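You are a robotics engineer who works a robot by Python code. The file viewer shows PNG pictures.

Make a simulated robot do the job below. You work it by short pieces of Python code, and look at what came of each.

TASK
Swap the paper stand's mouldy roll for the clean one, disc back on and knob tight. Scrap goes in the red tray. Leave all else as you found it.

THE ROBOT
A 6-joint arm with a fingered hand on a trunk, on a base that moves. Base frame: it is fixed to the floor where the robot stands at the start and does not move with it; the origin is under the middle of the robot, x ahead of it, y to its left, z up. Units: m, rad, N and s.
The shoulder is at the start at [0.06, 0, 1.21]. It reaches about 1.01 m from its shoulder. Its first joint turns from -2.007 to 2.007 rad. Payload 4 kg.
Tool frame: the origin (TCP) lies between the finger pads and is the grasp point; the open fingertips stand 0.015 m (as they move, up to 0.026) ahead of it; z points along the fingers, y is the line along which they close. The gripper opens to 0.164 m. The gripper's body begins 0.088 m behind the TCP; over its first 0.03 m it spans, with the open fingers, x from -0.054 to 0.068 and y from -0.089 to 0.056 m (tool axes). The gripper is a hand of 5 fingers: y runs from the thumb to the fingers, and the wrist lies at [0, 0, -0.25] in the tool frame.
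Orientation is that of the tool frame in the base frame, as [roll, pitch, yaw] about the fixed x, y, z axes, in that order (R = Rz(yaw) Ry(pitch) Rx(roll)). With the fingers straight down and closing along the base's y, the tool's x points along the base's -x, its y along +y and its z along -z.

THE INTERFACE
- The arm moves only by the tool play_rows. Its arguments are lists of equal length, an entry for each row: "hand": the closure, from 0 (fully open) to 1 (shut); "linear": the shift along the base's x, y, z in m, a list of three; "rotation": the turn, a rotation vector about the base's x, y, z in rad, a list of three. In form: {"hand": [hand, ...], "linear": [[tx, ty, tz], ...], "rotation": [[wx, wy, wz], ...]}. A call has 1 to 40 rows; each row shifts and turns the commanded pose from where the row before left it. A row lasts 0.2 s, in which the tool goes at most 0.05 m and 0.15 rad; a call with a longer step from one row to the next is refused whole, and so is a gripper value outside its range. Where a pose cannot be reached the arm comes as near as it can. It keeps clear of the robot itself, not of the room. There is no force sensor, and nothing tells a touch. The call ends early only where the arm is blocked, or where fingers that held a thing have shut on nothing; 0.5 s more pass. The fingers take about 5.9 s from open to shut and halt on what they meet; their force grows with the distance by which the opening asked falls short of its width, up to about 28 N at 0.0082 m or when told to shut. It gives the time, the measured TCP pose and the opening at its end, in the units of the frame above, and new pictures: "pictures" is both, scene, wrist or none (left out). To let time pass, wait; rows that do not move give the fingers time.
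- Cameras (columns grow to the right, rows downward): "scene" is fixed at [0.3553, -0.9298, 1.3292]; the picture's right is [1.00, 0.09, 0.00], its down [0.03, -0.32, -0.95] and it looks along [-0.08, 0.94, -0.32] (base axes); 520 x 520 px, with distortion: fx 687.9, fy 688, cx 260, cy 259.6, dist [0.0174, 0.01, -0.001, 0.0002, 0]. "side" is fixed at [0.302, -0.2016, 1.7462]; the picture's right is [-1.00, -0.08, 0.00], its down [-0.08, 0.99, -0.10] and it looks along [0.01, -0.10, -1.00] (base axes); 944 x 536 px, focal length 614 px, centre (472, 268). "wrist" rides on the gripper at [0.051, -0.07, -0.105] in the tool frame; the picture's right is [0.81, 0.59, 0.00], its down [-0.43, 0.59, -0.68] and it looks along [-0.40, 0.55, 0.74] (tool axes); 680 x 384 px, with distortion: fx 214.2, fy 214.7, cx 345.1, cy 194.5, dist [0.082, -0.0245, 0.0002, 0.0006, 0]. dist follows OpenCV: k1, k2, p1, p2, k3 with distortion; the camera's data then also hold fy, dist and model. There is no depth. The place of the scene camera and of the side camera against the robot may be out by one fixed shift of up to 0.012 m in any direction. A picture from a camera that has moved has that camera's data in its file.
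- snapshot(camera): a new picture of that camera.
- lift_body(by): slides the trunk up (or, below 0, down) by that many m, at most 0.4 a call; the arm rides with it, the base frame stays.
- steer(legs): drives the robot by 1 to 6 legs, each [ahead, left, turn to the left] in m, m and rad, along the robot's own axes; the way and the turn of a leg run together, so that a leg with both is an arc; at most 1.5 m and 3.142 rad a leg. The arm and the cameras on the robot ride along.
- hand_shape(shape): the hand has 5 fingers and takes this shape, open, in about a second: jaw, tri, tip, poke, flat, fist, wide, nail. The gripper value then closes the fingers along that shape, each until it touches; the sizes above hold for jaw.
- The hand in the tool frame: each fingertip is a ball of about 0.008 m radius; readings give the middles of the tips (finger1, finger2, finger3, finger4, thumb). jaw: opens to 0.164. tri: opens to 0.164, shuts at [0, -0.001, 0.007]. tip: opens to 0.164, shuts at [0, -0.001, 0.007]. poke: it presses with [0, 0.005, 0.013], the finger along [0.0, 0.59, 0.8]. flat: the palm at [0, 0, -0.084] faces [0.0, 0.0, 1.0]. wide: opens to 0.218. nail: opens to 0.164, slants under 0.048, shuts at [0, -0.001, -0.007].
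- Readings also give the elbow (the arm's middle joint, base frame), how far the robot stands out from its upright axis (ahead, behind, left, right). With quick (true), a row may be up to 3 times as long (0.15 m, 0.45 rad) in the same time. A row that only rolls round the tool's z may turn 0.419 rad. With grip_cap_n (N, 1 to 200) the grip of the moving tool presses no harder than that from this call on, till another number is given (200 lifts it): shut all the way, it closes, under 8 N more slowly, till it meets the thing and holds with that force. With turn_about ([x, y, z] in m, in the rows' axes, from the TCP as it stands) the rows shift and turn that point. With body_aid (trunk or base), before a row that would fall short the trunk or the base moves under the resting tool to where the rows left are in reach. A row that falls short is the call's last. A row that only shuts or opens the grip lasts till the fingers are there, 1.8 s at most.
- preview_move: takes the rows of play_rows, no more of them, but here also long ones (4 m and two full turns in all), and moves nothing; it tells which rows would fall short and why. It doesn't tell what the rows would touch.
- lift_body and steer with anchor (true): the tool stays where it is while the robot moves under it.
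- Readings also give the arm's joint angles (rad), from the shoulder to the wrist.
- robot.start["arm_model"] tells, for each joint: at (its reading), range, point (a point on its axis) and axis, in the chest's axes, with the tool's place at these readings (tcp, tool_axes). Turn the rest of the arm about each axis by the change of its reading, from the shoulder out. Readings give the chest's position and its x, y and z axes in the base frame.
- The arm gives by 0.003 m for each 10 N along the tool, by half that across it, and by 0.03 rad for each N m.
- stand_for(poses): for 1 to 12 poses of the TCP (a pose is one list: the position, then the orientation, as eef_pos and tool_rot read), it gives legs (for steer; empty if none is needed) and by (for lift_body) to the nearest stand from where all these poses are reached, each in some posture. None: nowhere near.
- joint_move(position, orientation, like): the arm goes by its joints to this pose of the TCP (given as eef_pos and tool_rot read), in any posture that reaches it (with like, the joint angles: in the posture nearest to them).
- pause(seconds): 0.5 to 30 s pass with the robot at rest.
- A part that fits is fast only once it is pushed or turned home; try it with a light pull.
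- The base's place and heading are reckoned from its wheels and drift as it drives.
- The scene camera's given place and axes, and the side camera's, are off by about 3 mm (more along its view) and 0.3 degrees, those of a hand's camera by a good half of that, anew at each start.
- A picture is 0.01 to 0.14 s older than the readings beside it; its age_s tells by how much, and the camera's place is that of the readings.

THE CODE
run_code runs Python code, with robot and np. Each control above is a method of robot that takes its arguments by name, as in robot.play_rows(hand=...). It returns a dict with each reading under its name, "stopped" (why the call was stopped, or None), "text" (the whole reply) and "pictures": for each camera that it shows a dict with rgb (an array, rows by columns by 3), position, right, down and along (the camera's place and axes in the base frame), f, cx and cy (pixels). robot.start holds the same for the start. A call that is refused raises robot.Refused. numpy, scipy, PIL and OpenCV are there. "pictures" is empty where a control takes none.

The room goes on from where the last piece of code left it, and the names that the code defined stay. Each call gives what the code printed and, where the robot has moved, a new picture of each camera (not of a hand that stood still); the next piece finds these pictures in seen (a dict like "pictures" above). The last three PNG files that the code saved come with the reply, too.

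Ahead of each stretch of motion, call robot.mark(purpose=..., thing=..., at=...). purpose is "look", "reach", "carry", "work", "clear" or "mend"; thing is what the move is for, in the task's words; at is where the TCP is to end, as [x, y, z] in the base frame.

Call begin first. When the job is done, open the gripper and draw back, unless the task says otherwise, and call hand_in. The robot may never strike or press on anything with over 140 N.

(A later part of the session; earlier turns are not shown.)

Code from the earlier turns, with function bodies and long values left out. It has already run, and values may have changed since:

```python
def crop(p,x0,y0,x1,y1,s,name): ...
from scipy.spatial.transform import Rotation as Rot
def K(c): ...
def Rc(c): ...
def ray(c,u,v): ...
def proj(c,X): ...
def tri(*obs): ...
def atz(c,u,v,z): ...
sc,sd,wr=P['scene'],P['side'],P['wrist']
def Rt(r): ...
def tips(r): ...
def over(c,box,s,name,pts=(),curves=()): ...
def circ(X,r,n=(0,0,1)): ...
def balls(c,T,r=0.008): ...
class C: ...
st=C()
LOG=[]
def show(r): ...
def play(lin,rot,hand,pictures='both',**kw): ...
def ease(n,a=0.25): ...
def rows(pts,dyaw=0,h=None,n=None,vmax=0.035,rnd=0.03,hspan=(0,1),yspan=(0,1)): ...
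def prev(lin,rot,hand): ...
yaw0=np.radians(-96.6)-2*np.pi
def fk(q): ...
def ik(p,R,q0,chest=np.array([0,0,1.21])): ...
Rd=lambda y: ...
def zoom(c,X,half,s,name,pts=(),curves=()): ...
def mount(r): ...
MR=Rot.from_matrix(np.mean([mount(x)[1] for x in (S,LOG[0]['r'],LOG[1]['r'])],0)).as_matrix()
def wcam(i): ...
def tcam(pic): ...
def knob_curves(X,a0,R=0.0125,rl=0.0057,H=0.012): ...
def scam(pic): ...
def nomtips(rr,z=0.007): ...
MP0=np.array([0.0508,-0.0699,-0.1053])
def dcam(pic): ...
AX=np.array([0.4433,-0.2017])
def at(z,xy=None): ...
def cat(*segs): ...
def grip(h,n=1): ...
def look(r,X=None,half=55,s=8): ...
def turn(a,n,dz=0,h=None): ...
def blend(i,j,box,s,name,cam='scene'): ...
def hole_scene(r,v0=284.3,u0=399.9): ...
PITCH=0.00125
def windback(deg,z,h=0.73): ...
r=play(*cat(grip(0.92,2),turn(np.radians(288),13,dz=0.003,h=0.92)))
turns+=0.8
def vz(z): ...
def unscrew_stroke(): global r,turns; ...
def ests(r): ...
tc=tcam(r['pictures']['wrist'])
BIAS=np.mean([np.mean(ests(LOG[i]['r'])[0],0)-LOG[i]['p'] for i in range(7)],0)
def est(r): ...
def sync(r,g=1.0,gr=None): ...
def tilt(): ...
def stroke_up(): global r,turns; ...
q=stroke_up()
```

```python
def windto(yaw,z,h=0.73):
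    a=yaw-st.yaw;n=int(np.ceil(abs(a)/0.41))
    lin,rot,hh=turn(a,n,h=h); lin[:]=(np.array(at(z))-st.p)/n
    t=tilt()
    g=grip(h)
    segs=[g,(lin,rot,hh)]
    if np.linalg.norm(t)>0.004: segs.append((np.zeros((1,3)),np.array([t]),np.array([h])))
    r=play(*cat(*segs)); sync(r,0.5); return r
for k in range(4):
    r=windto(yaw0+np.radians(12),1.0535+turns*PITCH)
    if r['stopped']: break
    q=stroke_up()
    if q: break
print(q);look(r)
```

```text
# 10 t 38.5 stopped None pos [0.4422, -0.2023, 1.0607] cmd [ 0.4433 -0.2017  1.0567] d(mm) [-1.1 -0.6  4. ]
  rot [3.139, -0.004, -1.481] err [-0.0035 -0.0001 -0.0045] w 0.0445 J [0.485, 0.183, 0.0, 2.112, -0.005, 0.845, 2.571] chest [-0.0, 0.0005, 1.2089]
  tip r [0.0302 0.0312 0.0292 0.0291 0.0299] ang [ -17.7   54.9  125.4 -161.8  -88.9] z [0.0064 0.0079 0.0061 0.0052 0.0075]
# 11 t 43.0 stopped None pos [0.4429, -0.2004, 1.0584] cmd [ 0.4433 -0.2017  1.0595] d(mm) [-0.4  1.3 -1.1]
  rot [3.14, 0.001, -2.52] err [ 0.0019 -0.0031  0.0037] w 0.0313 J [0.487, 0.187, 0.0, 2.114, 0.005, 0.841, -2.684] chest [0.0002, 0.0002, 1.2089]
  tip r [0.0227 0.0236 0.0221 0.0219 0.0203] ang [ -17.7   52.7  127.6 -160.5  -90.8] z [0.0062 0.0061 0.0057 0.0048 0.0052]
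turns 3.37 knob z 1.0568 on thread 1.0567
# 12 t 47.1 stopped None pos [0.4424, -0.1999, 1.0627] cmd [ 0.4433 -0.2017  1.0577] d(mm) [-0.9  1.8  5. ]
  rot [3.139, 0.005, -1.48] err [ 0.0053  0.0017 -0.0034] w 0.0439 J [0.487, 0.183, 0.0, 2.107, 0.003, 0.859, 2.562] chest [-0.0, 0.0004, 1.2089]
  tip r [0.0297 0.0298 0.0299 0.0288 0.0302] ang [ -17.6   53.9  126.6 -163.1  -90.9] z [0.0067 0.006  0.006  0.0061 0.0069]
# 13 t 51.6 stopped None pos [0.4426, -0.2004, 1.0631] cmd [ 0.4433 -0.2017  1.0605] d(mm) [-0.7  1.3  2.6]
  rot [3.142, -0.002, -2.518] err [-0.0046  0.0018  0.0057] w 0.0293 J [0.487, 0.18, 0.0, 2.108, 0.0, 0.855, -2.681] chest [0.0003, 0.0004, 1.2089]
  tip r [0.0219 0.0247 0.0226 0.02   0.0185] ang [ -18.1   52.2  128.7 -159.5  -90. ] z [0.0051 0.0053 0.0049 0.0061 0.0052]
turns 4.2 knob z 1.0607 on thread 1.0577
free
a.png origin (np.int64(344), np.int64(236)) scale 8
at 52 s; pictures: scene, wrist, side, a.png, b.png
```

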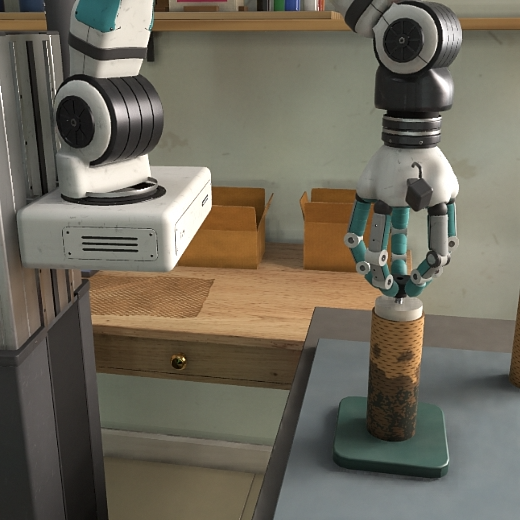

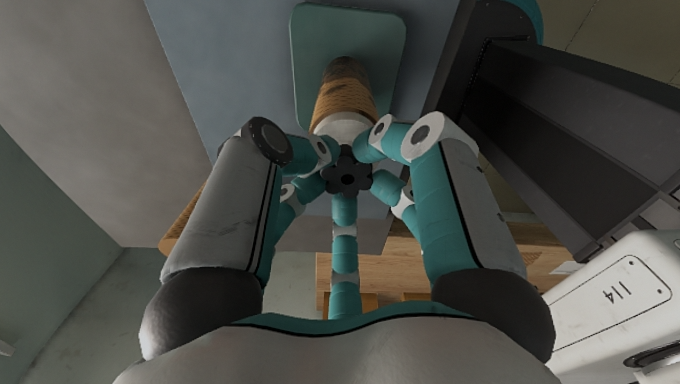

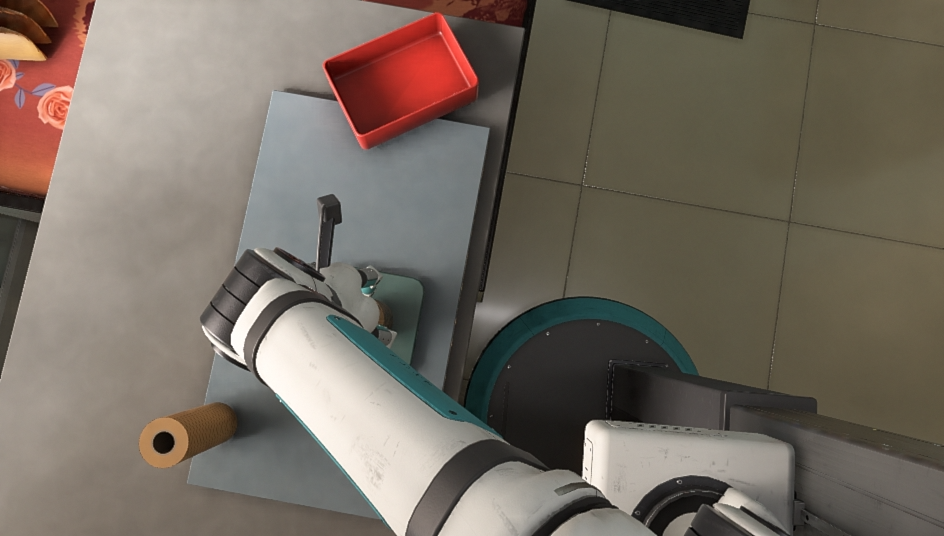

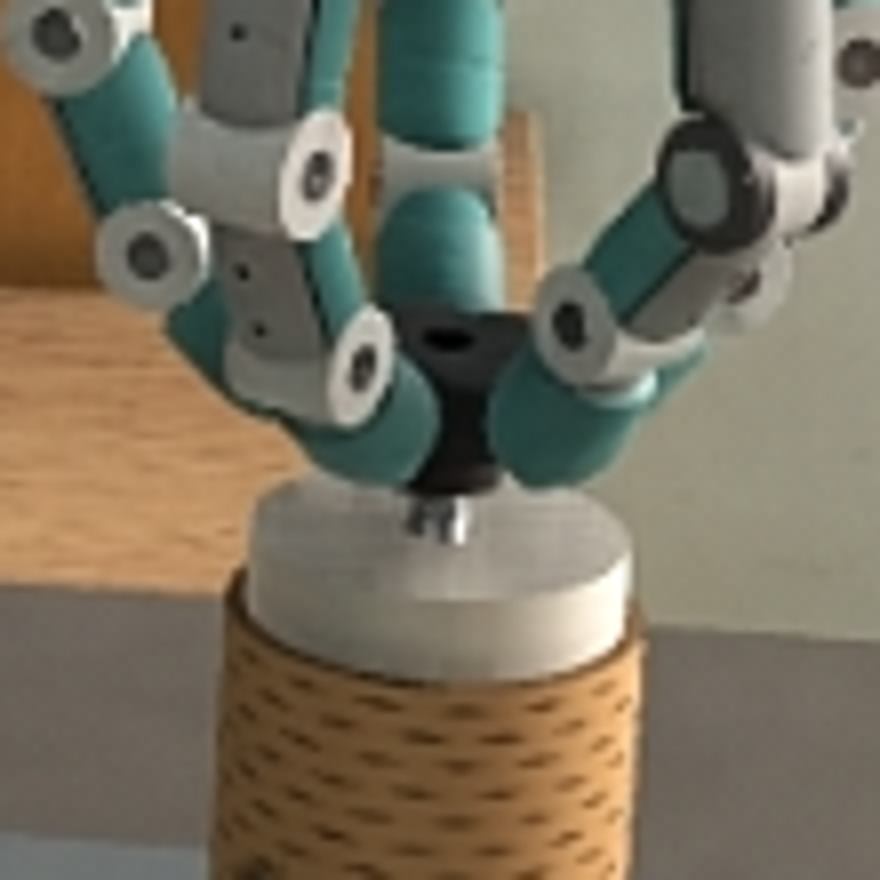

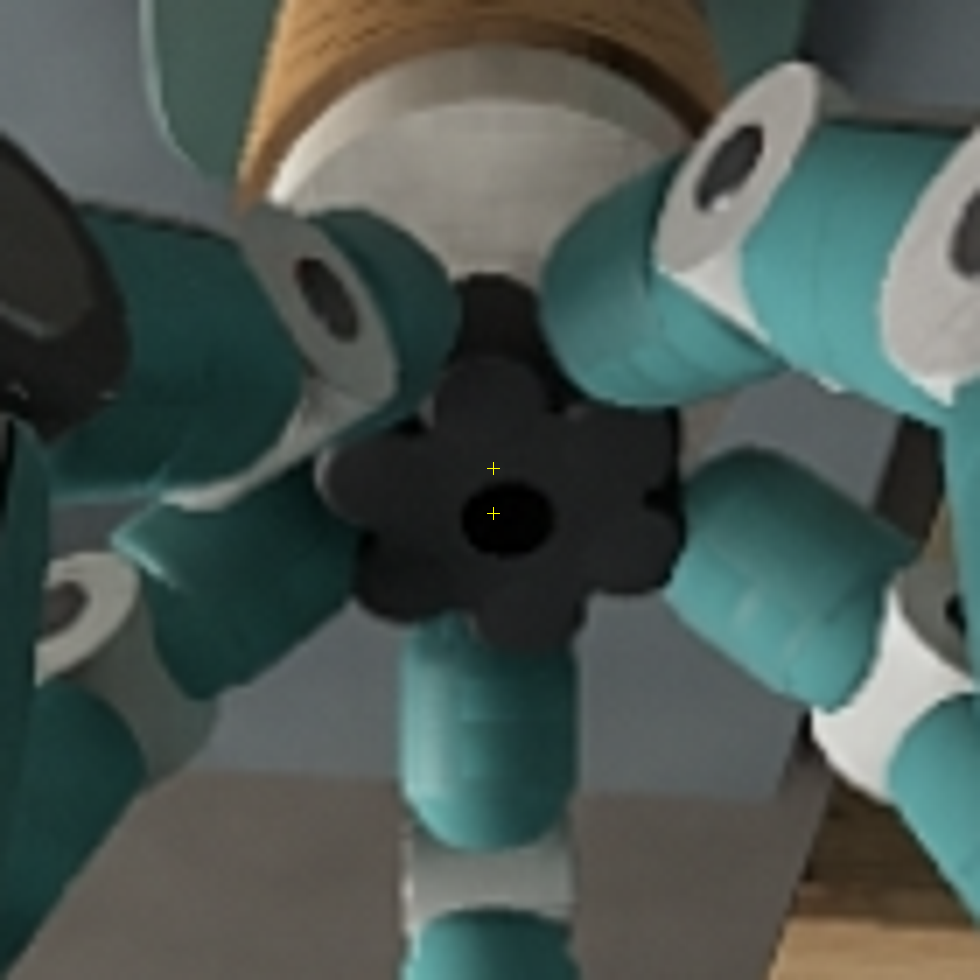

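```python
print(st.p,tilt())
print('mat far corner',tri((scam(sc),240+474/6-.5,280+351/6-.5),(dcam(sd),417.5,525)))
crop(sd,395,505,440,536,12,'a.png')
crop(LOG[0]['r']['pictures']['wrist'],280,170,420,270,7,'b.png')
crop(LOG[4]['r']['pictures']['wrist'],510,30,680,190,6,'c.png')
```

```text
[ 0.4433 -0.2017  1.0621] [-0.0012 -0.0003 -0.    ]
mat far corner (array([0.3554, 0.0797, 0.8505]), [0.001, 0.001])
at 52 s; pictures: a.png, b.png, c.png
```

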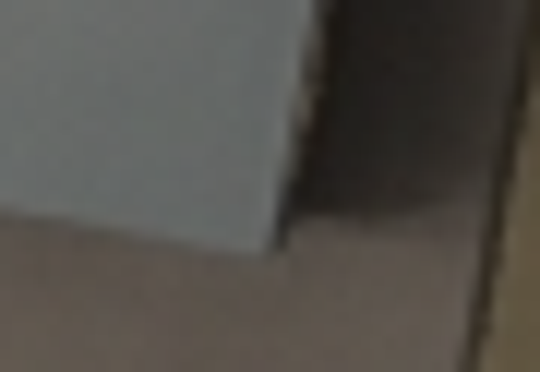

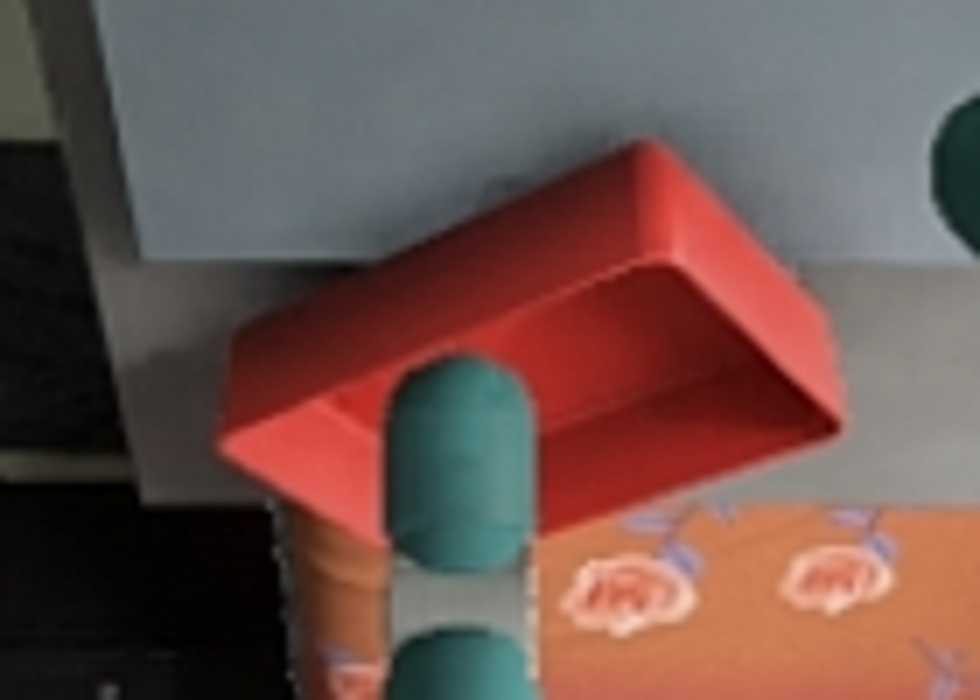

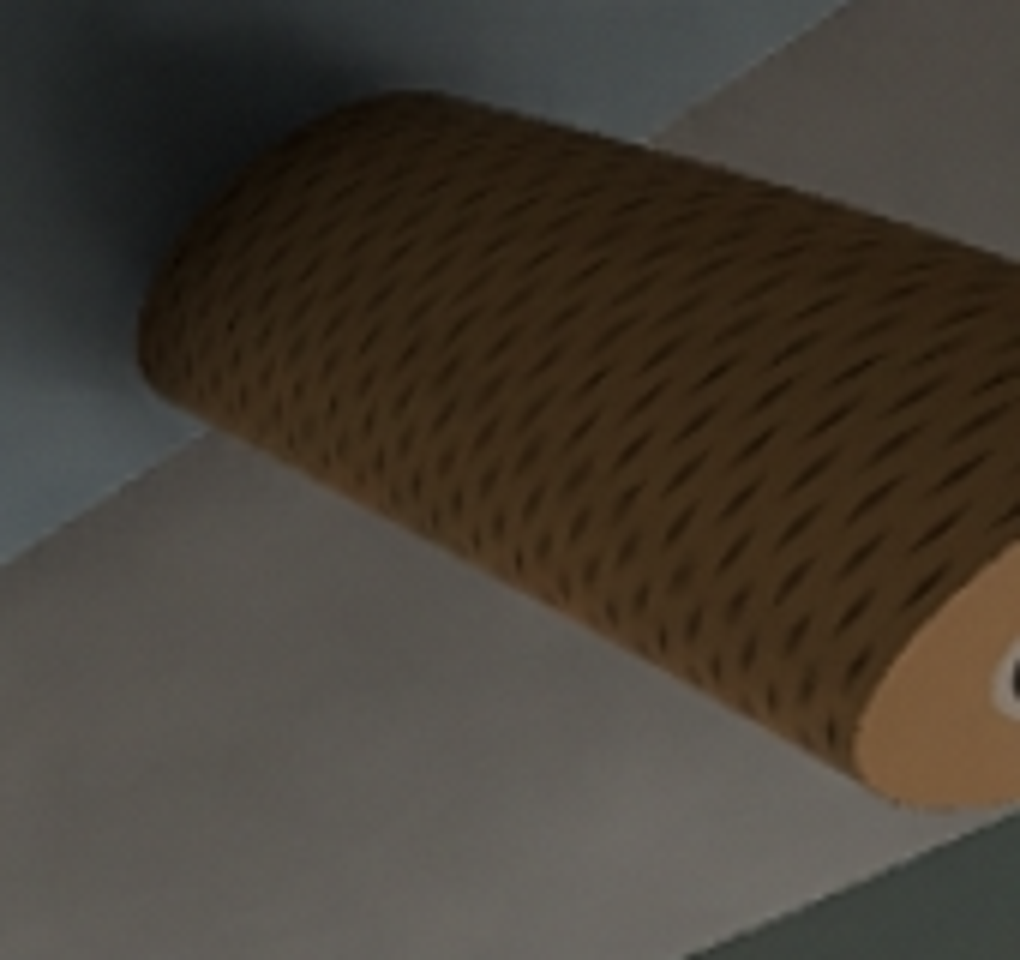

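```python
D=dcam(sd);W0=wcam(0);SC=scam(sc)
w=lambda u,v:(W0,280+u/7-.5,170+v/7-.5); s_=lambda u,v:(D,300+u/5-.5,v/5-.5)
print('mat near corner',tri(w(139,260),(D,400+358/4-.5,90+152/4-.5)))
print('tray bottom A',tri(w(648,138),s_(325,748)))
print('tray rim A',tri(w(672,256),s_(300,680)))
print('tray rim B',tri(w(219,443),s_(892,408)))
print('tray rim C',tri(w(846,425),s_(116,318)))
print('tray bottom B',tri(w(234,335),s_(886,495)))
print('table corner',tri(w(140,505),(D,523.5,28)))
crop(LOG[5]['r']['pictures']['wrist'],90,130,230,260,7,'a.png')
CT=tri((D,120+306/7-.5,380+439/7-.5),(wcam(5),134,234));print('clean top',CT)
def rrect(c,a,b,ang,z,rr=0.02):
    P_=[]
    for k,(sx,sy) in enumerate([(1,1),(-1,1),(-1,-1),(1,-1)]):
        for t in np.linspace(0,np.pi/2,8)+k*np.pi/2: P_.append([sx*(a-rr)+rr*np.cos(t),sy*(b-rr)+rr*np.sin(t),0])
    P_.append(P_[0]);return Rot.from_euler('z',ang).apply(P_)+[c[0],c[1],z]
cs=[rrect(AX,0.065,0.0725,np.radians(-5.3),z) for z in (0.869,0.853)]
over(SC,(320,380,470,490),7,'b.png',[],cs)
over(wcam(1),(260,0,430,110),6,'c.png',[],cs)
```

```text
mat near corner (array([ 0.2991, -0.4991,  0.8557]), [0.0013, 0.0013])
tray bottom A (array([ 0.4795, -0.4493,  0.8635]), [0.0007, 0.0007])
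tray rim A (array([ 0.4806, -0.4552,  0.9108]), [0.0011, 0.0011])
tray rim B (array([ 0.3214, -0.5528,  0.8966]), [0.0002, 0.0002])
tray rim C (array([ 0.5454, -0.5608,  0.8972]), [0.0004, 0.0004])
tray bottom B (array([ 0.3227, -0.5443,  0.8525]), [0.0005, 0.0005])
table corner (array([ 0.2587, -0.6656,  0.8408]), [0.0014, 0.0014])
clean top (array([ 0.6518, -0.0384,  1.0076]), [0.0006, 0.0006])
at 52 s; pictures: a.png, b.png, c.png
```

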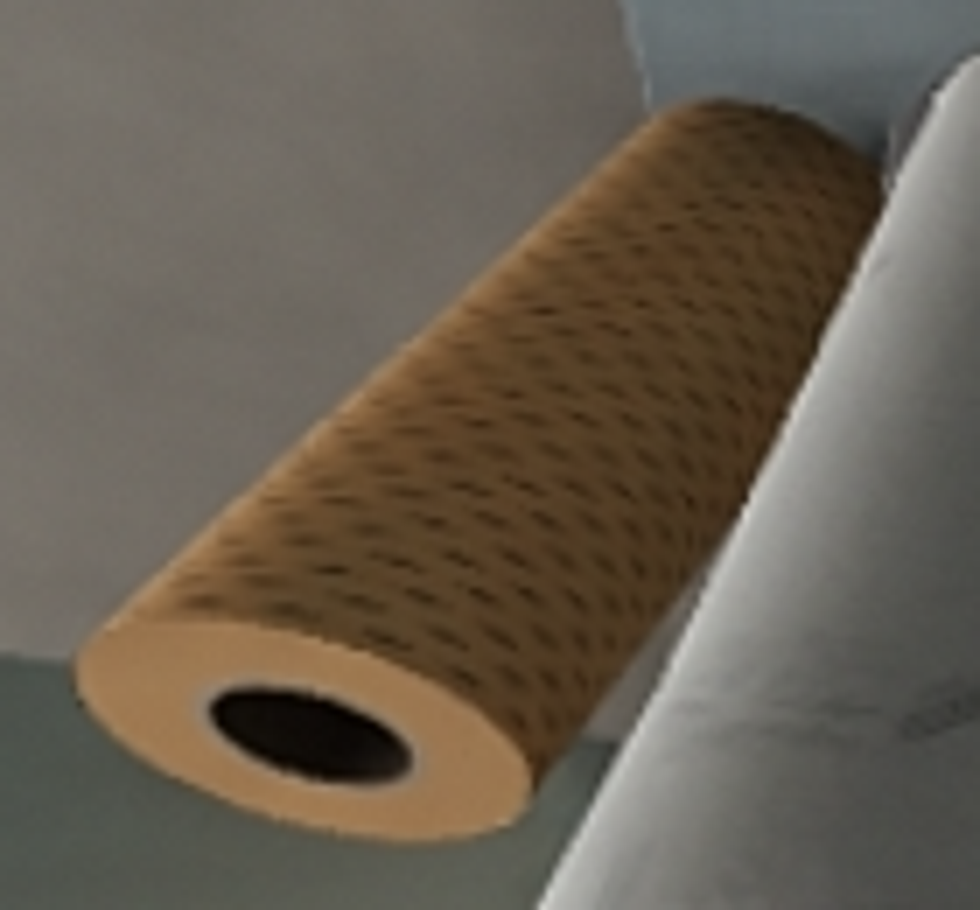

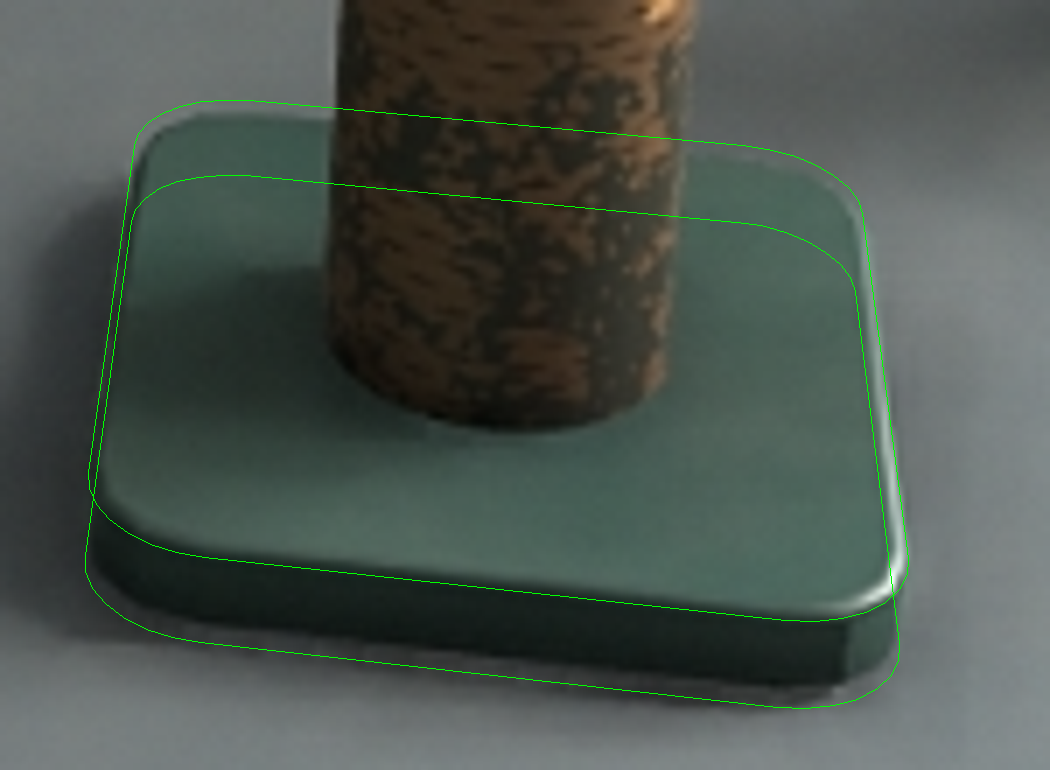

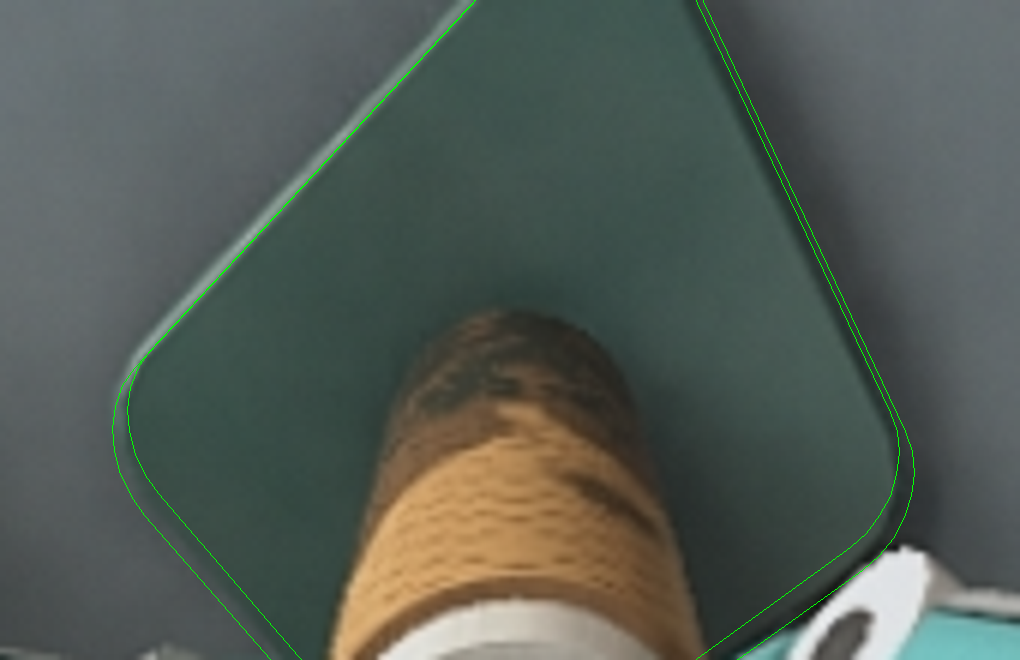

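```python
def rows(pts,dyaw=0,h=None,n=None,vmax=0.035,rnd=0.03,hspan=(0,1),yspan=(0,1),a=0.3,drot=None):
    W=[st.p]+[np.array(p,float) for p in pts]
    rnd=np.broadcast_to(rnd,max(1,len(W)-2))
    Q=[W[0]]
    for i in range(1,len(W)-1):
        A,b,c=W[i-1],W[i],W[i+1]; la,lc=np.linalg.norm(A-b),np.linalg.norm(c-b)
        p0=b+(A-b)/la*min(rnd[i-1],la*0.6); p2=b+(c-b)/lc*min(rnd[i-1],lc*0.4)
        for t in np.linspace(0,1,12): Q.append((1-t)**2*p0+2*t*(1-t)*b+t*t*p2)
    Q.append(W[-1]);Q=np.array(Q); s=np.r_[0,np.cumsum(np.linalg.norm(np.diff(Q,axis=0),axis=1)+1e-12)]
    if n is None: n=int(max(2,np.ceil(s[-1]/vmax/(1-a)),np.ceil(abs(dyaw)/0.145/(yspan[1]-yspan[0]))))
    u=np.r_[0,ease(n,a)]*s[-1]
    X=np.stack([np.interp(u,s,Q[:,k]) for k in range(3)],1)
    t=np.arange(n+1)/n
    f=np.clip((t-yspan[0])/(yspan[1]-yspan[0]),0,1)
    rot=np.outer(np.diff(f),[0,0,dyaw] if drot is None else drot)
    h=st.h if h is None else h
    hh=st.h+(h-st.h)*np.clip((t[1:]-hspan[0])/(hspan[1]-hspan[0]),0,1)
    return np.diff(X,axis=0),rot,hh
def to_yaw(y,tl=(0,0,0)): return (Rot.from_rotvec(tl)*Rot.from_euler('xyz',[np.pi,0,y])*st.R.inv()).as_rotvec()
YE=yaw0+np.radians(312)   # wound for screwing on
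YP=YE-np.radians(36)
PK=np.array([0.385,-0.33]);PD=np.array([0.525,-0.33])
robot.mark(purpose='carry',thing='knob',at=at(0.877,PK))
seg=rows([at(1.100),at(1.090,PK),at(0.8772,PK)],rnd=[0.02,0.07],yspan=(0.2,0.8),drot=to_yaw(YP),n=19)
print(np.round(st.p+np.cumsum(seg[0],0),3)[[0,1,2,3,4,5,6,7,8,9,-3,-2,-1]])
r=play(*seg)
print(est(r)[0])
look(r,at(0.885,PK),half=45,s=10)
```

```text
[[ 0.443 -0.202  1.065]
 [ 0.443 -0.202  1.072]
 [ 0.443 -0.202  1.083]
 [ 0.44  -0.209  1.097]
 [ 0.431 -0.228  1.098]
 [ 0.42  -0.252  1.096]
 [ 0.409 -0.277  1.094]
 [ 0.399 -0.3    1.085]
 [ 0.39  -0.318  1.068]
 [ 0.386 -0.328  1.043]
 [ 0.385 -0.33   0.887]
 [ 0.385 -0.33   0.88 ]
 [ 0.385 -0.33   0.877]]
# 14 t 56.6 stopped None pos [0.384, -0.3294, 0.8781] cmd [ 0.385  -0.33    0.8772] d(mm) [-1.   0.6  0.9]
  rot [-3.14, 0.0, 3.133] err [-0.0016  0.      0.0019] w 0.03 J [0.794, 0.635, 0.0, 2.03, 0.0, 0.475, -2.356] chest [0.0014, -0.0007, 1.2099]
  tip r [0.0219 0.0247 0.0226 0.02   0.02  ] ang [ -18.1   54.4  128.7 -159.5  -90.9] z [0.0051 0.0055 0.0049 0.0061 0.0059]
[ 0.3851 -0.3303  0.8774]
a.png origin (np.int64(300), np.int64(436)) scale 10
at 57 s; pictures: scene, wrist, side, a.png, b.png
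```

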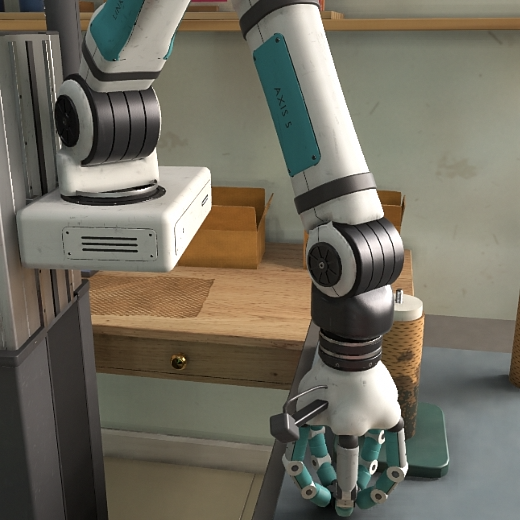

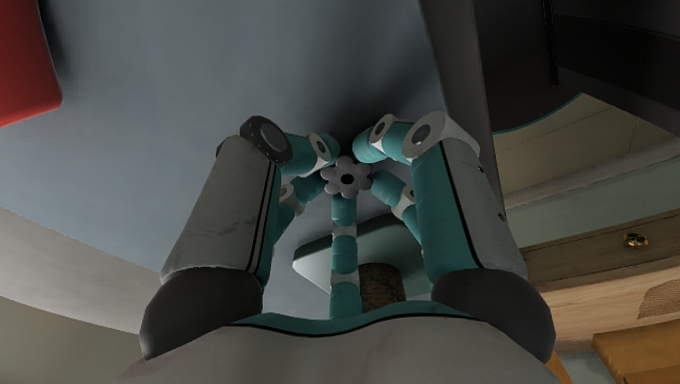

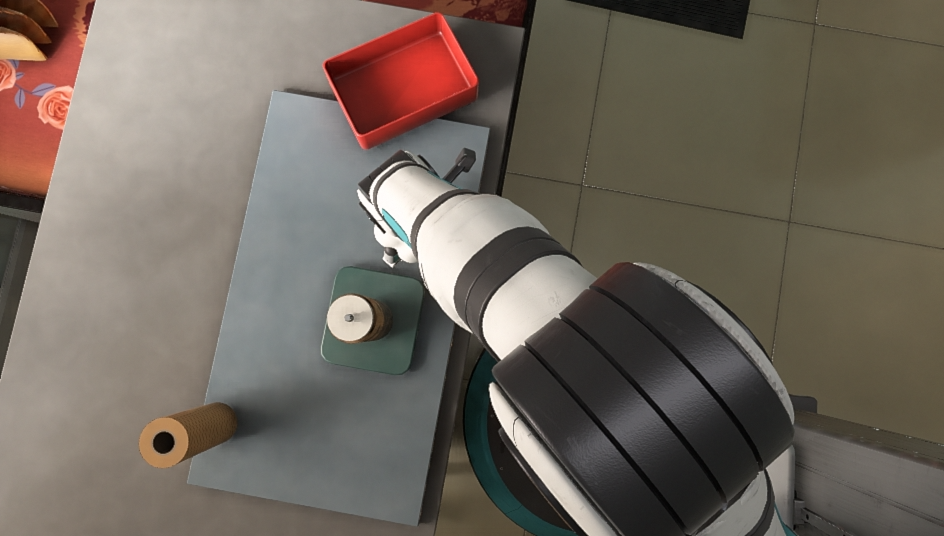

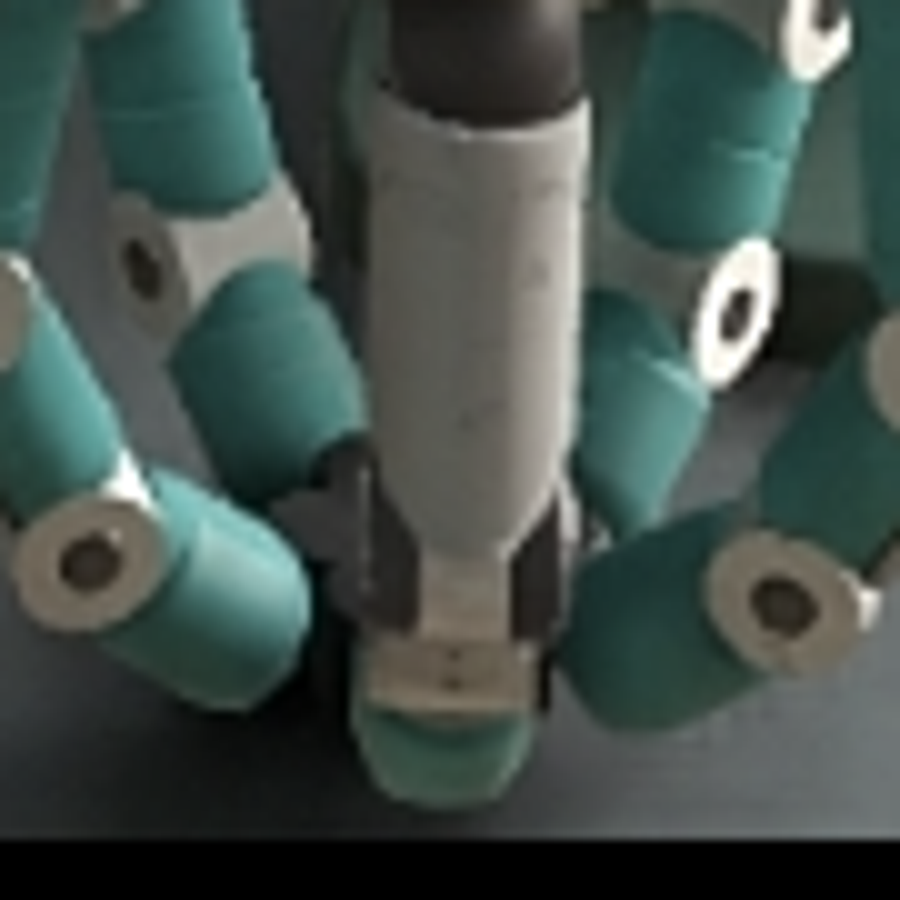

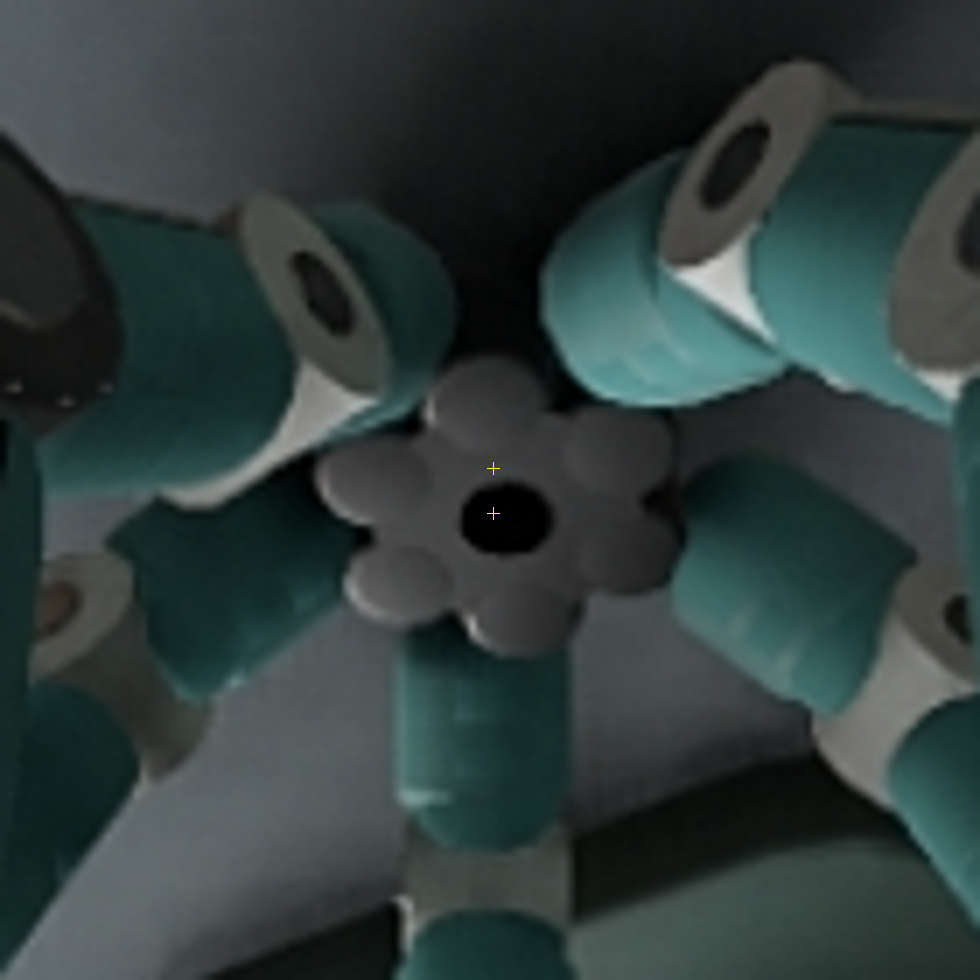

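```python
W=wcam(-1)
cs=[]
for z in (0.855,):
    m=[atz(D,u,v,z) for u,v in [(489,127.5),(417.3,525.8),(186.7,482.9),(272.5,90)]];print(np.array(m))
    for i in range(4):
        L=np.linspace(m[i],m[(i+1)%4],80); Y=(L-W['position'])@Rc(W).T
        L=L[(Y[:,2]>0)&(np.hypot(Y[:,0],Y[:,1])<1.6*Y[:,2])]
        if len(L)>1: cs.append(L)
cs+=[rrect(AX,0.064,0.070,np.radians(-5.3),z) for z in (0.869,0.855)]
W2=dict(W);W2['rgb']=np.clip(W['rgb']*2.0,0,255).astype(np.uint8)
over(W2,(0,0,680,384),2,'a.png',[],cs)
over(W2,(280,200,440,320),6,'b.png',[],cs)
zoom(dcam(seen['side']),at(1.035),35,12,'c.png',[at(1.048)],[circ(at(1.032),0.0265)])
```

```text
[[ 0.3002 -0.5001  0.855 ]
 [ 0.3543  0.0793  0.855 ]
 [ 0.6833  0.0482  0.855 ]
 [ 0.6286 -0.5308  0.855 ]]
c.png origin (np.int64(314), np.int64(282)) scale 12
at 57 s; pictures: a.png, b.png, c.png
```

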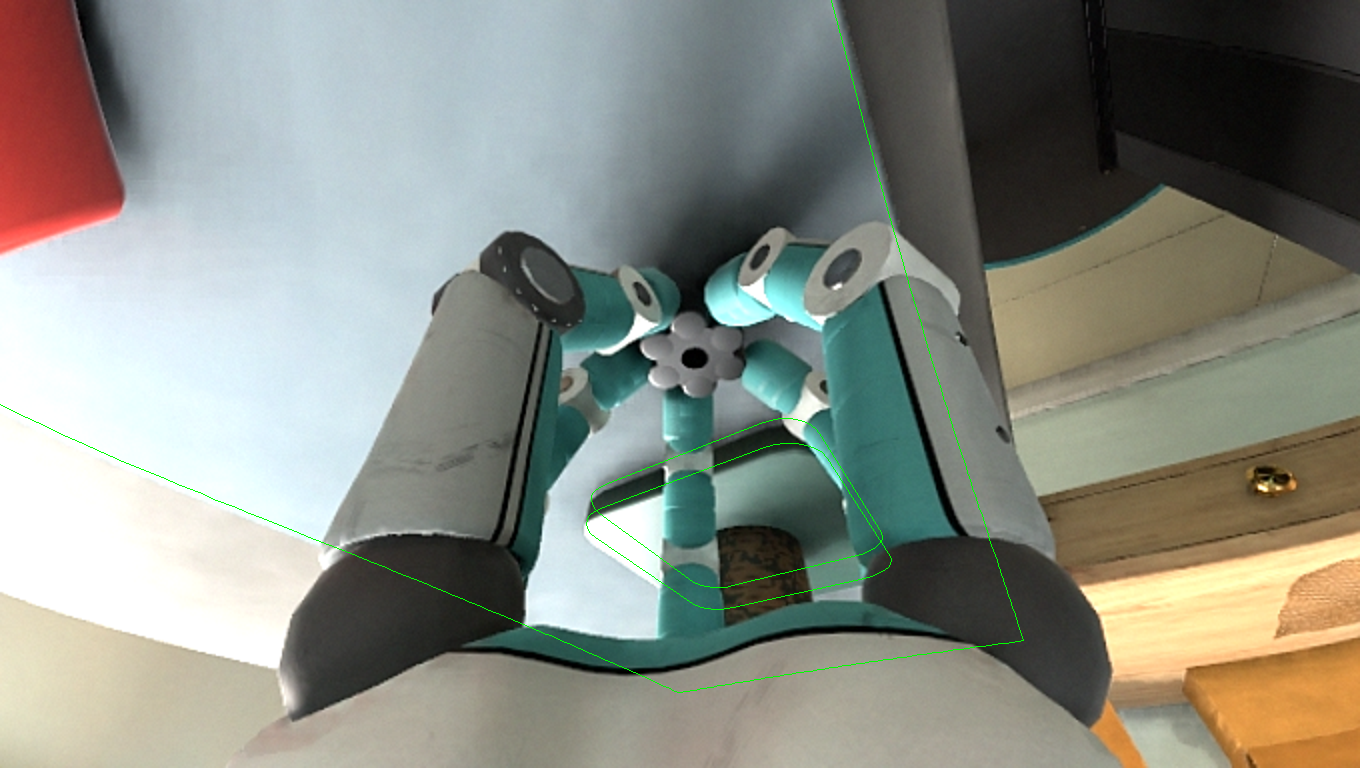

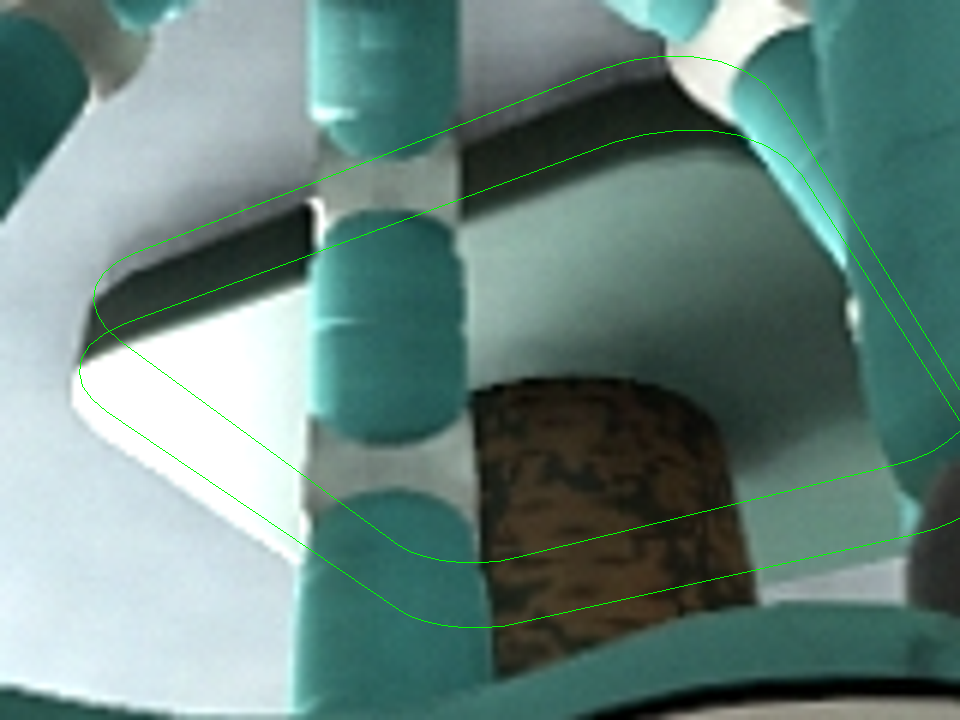

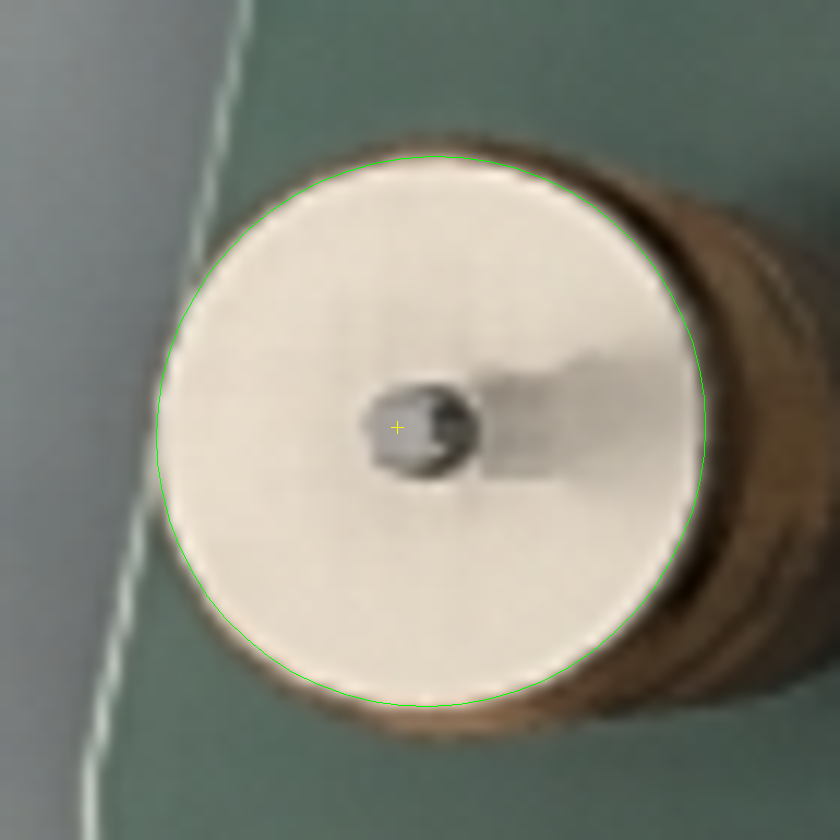

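```python
robot.mark(purpose='clear',thing='knob',at=at(0.877,PK))
r=play(*grip(0.70))
iK=len(LOG)-1
over(tcam(r['pictures']['wrist']),(275,105,415,245),7,'c.png',[[0,0,0.0],[0,0,0.007]])
robot.mark(purpose='reach',thing='disc',at=at(1.035))
r=play(*rows([at(1.095,PK),at(1.10),at(1.055)],rnd=[0.07,0.025],h=0.54,hspan=(0.1,0.8),yspan=(0.2,0.8),drot=to_yaw(YE-np.radians(10)),n=17))
print(est(r)[0])
cs=[circ(at(1.032),0.0265),circ(at(1.020),0.0265),circ(at(1.048),0.003)]
zoom(wcam(-1),at(1.032),60,8,'b.png',[at(1.048)],cs)
zoom(scam(r['pictures']['scene']),at(1.04),55,8,'a.png',[],cs)
```

```text
# 15 t 58.1 stopped None pos [0.3838, -0.329, 0.8782] cmd [ 0.385  -0.33    0.8772] d(mm) [-1.2  1.   1. ]
  rot [-3.14, 0.0, 3.133] err [-0.0016  0.      0.0019] w 0.0495 J [0.794, 0.634, 0.0, 2.032, 0.0, 0.475, -2.356] chest [0.0014, -0.0007, 1.2099]
  tip r [0.0328 0.0342 0.0321 0.0315 0.0324] ang [ -18.9   53.4  125.9 -161.5  -89.8] z [0.006  0.0066 0.007  0.0066 0.0063]
# 16 t 62.5 stopped None pos [0.4429, -0.2015, 1.0555] cmd [ 0.4433 -0.2017  1.055 ] d(mm) [-0.4  0.2  0.5]
  rot [-3.139, 0.002, -2.7] err [-0.0015 -0.0029 -0.0017] w 0.0755 J [0.487, 0.188, 0.0, 2.117, 0.0, 0.833, -2.499] chest [0.001, 0.0005, 1.2094]
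  tip r [0.0456 0.0453 0.0456 0.0454 0.0461] ang [ -18.6   53.   126.3 -162.2  -90.1] z [0.0068 0.0067 0.0068 0.0053 0.0062]
[ 0.4435 -0.2022  1.055 ]
b.png origin (np.int64(285), np.int64(98)) scale 8
a.png origin (np.int64(344), np.int64(240)) scale 8
at 63 s; pictures: scene, wrist, side, c.png, b.png, a.png
```

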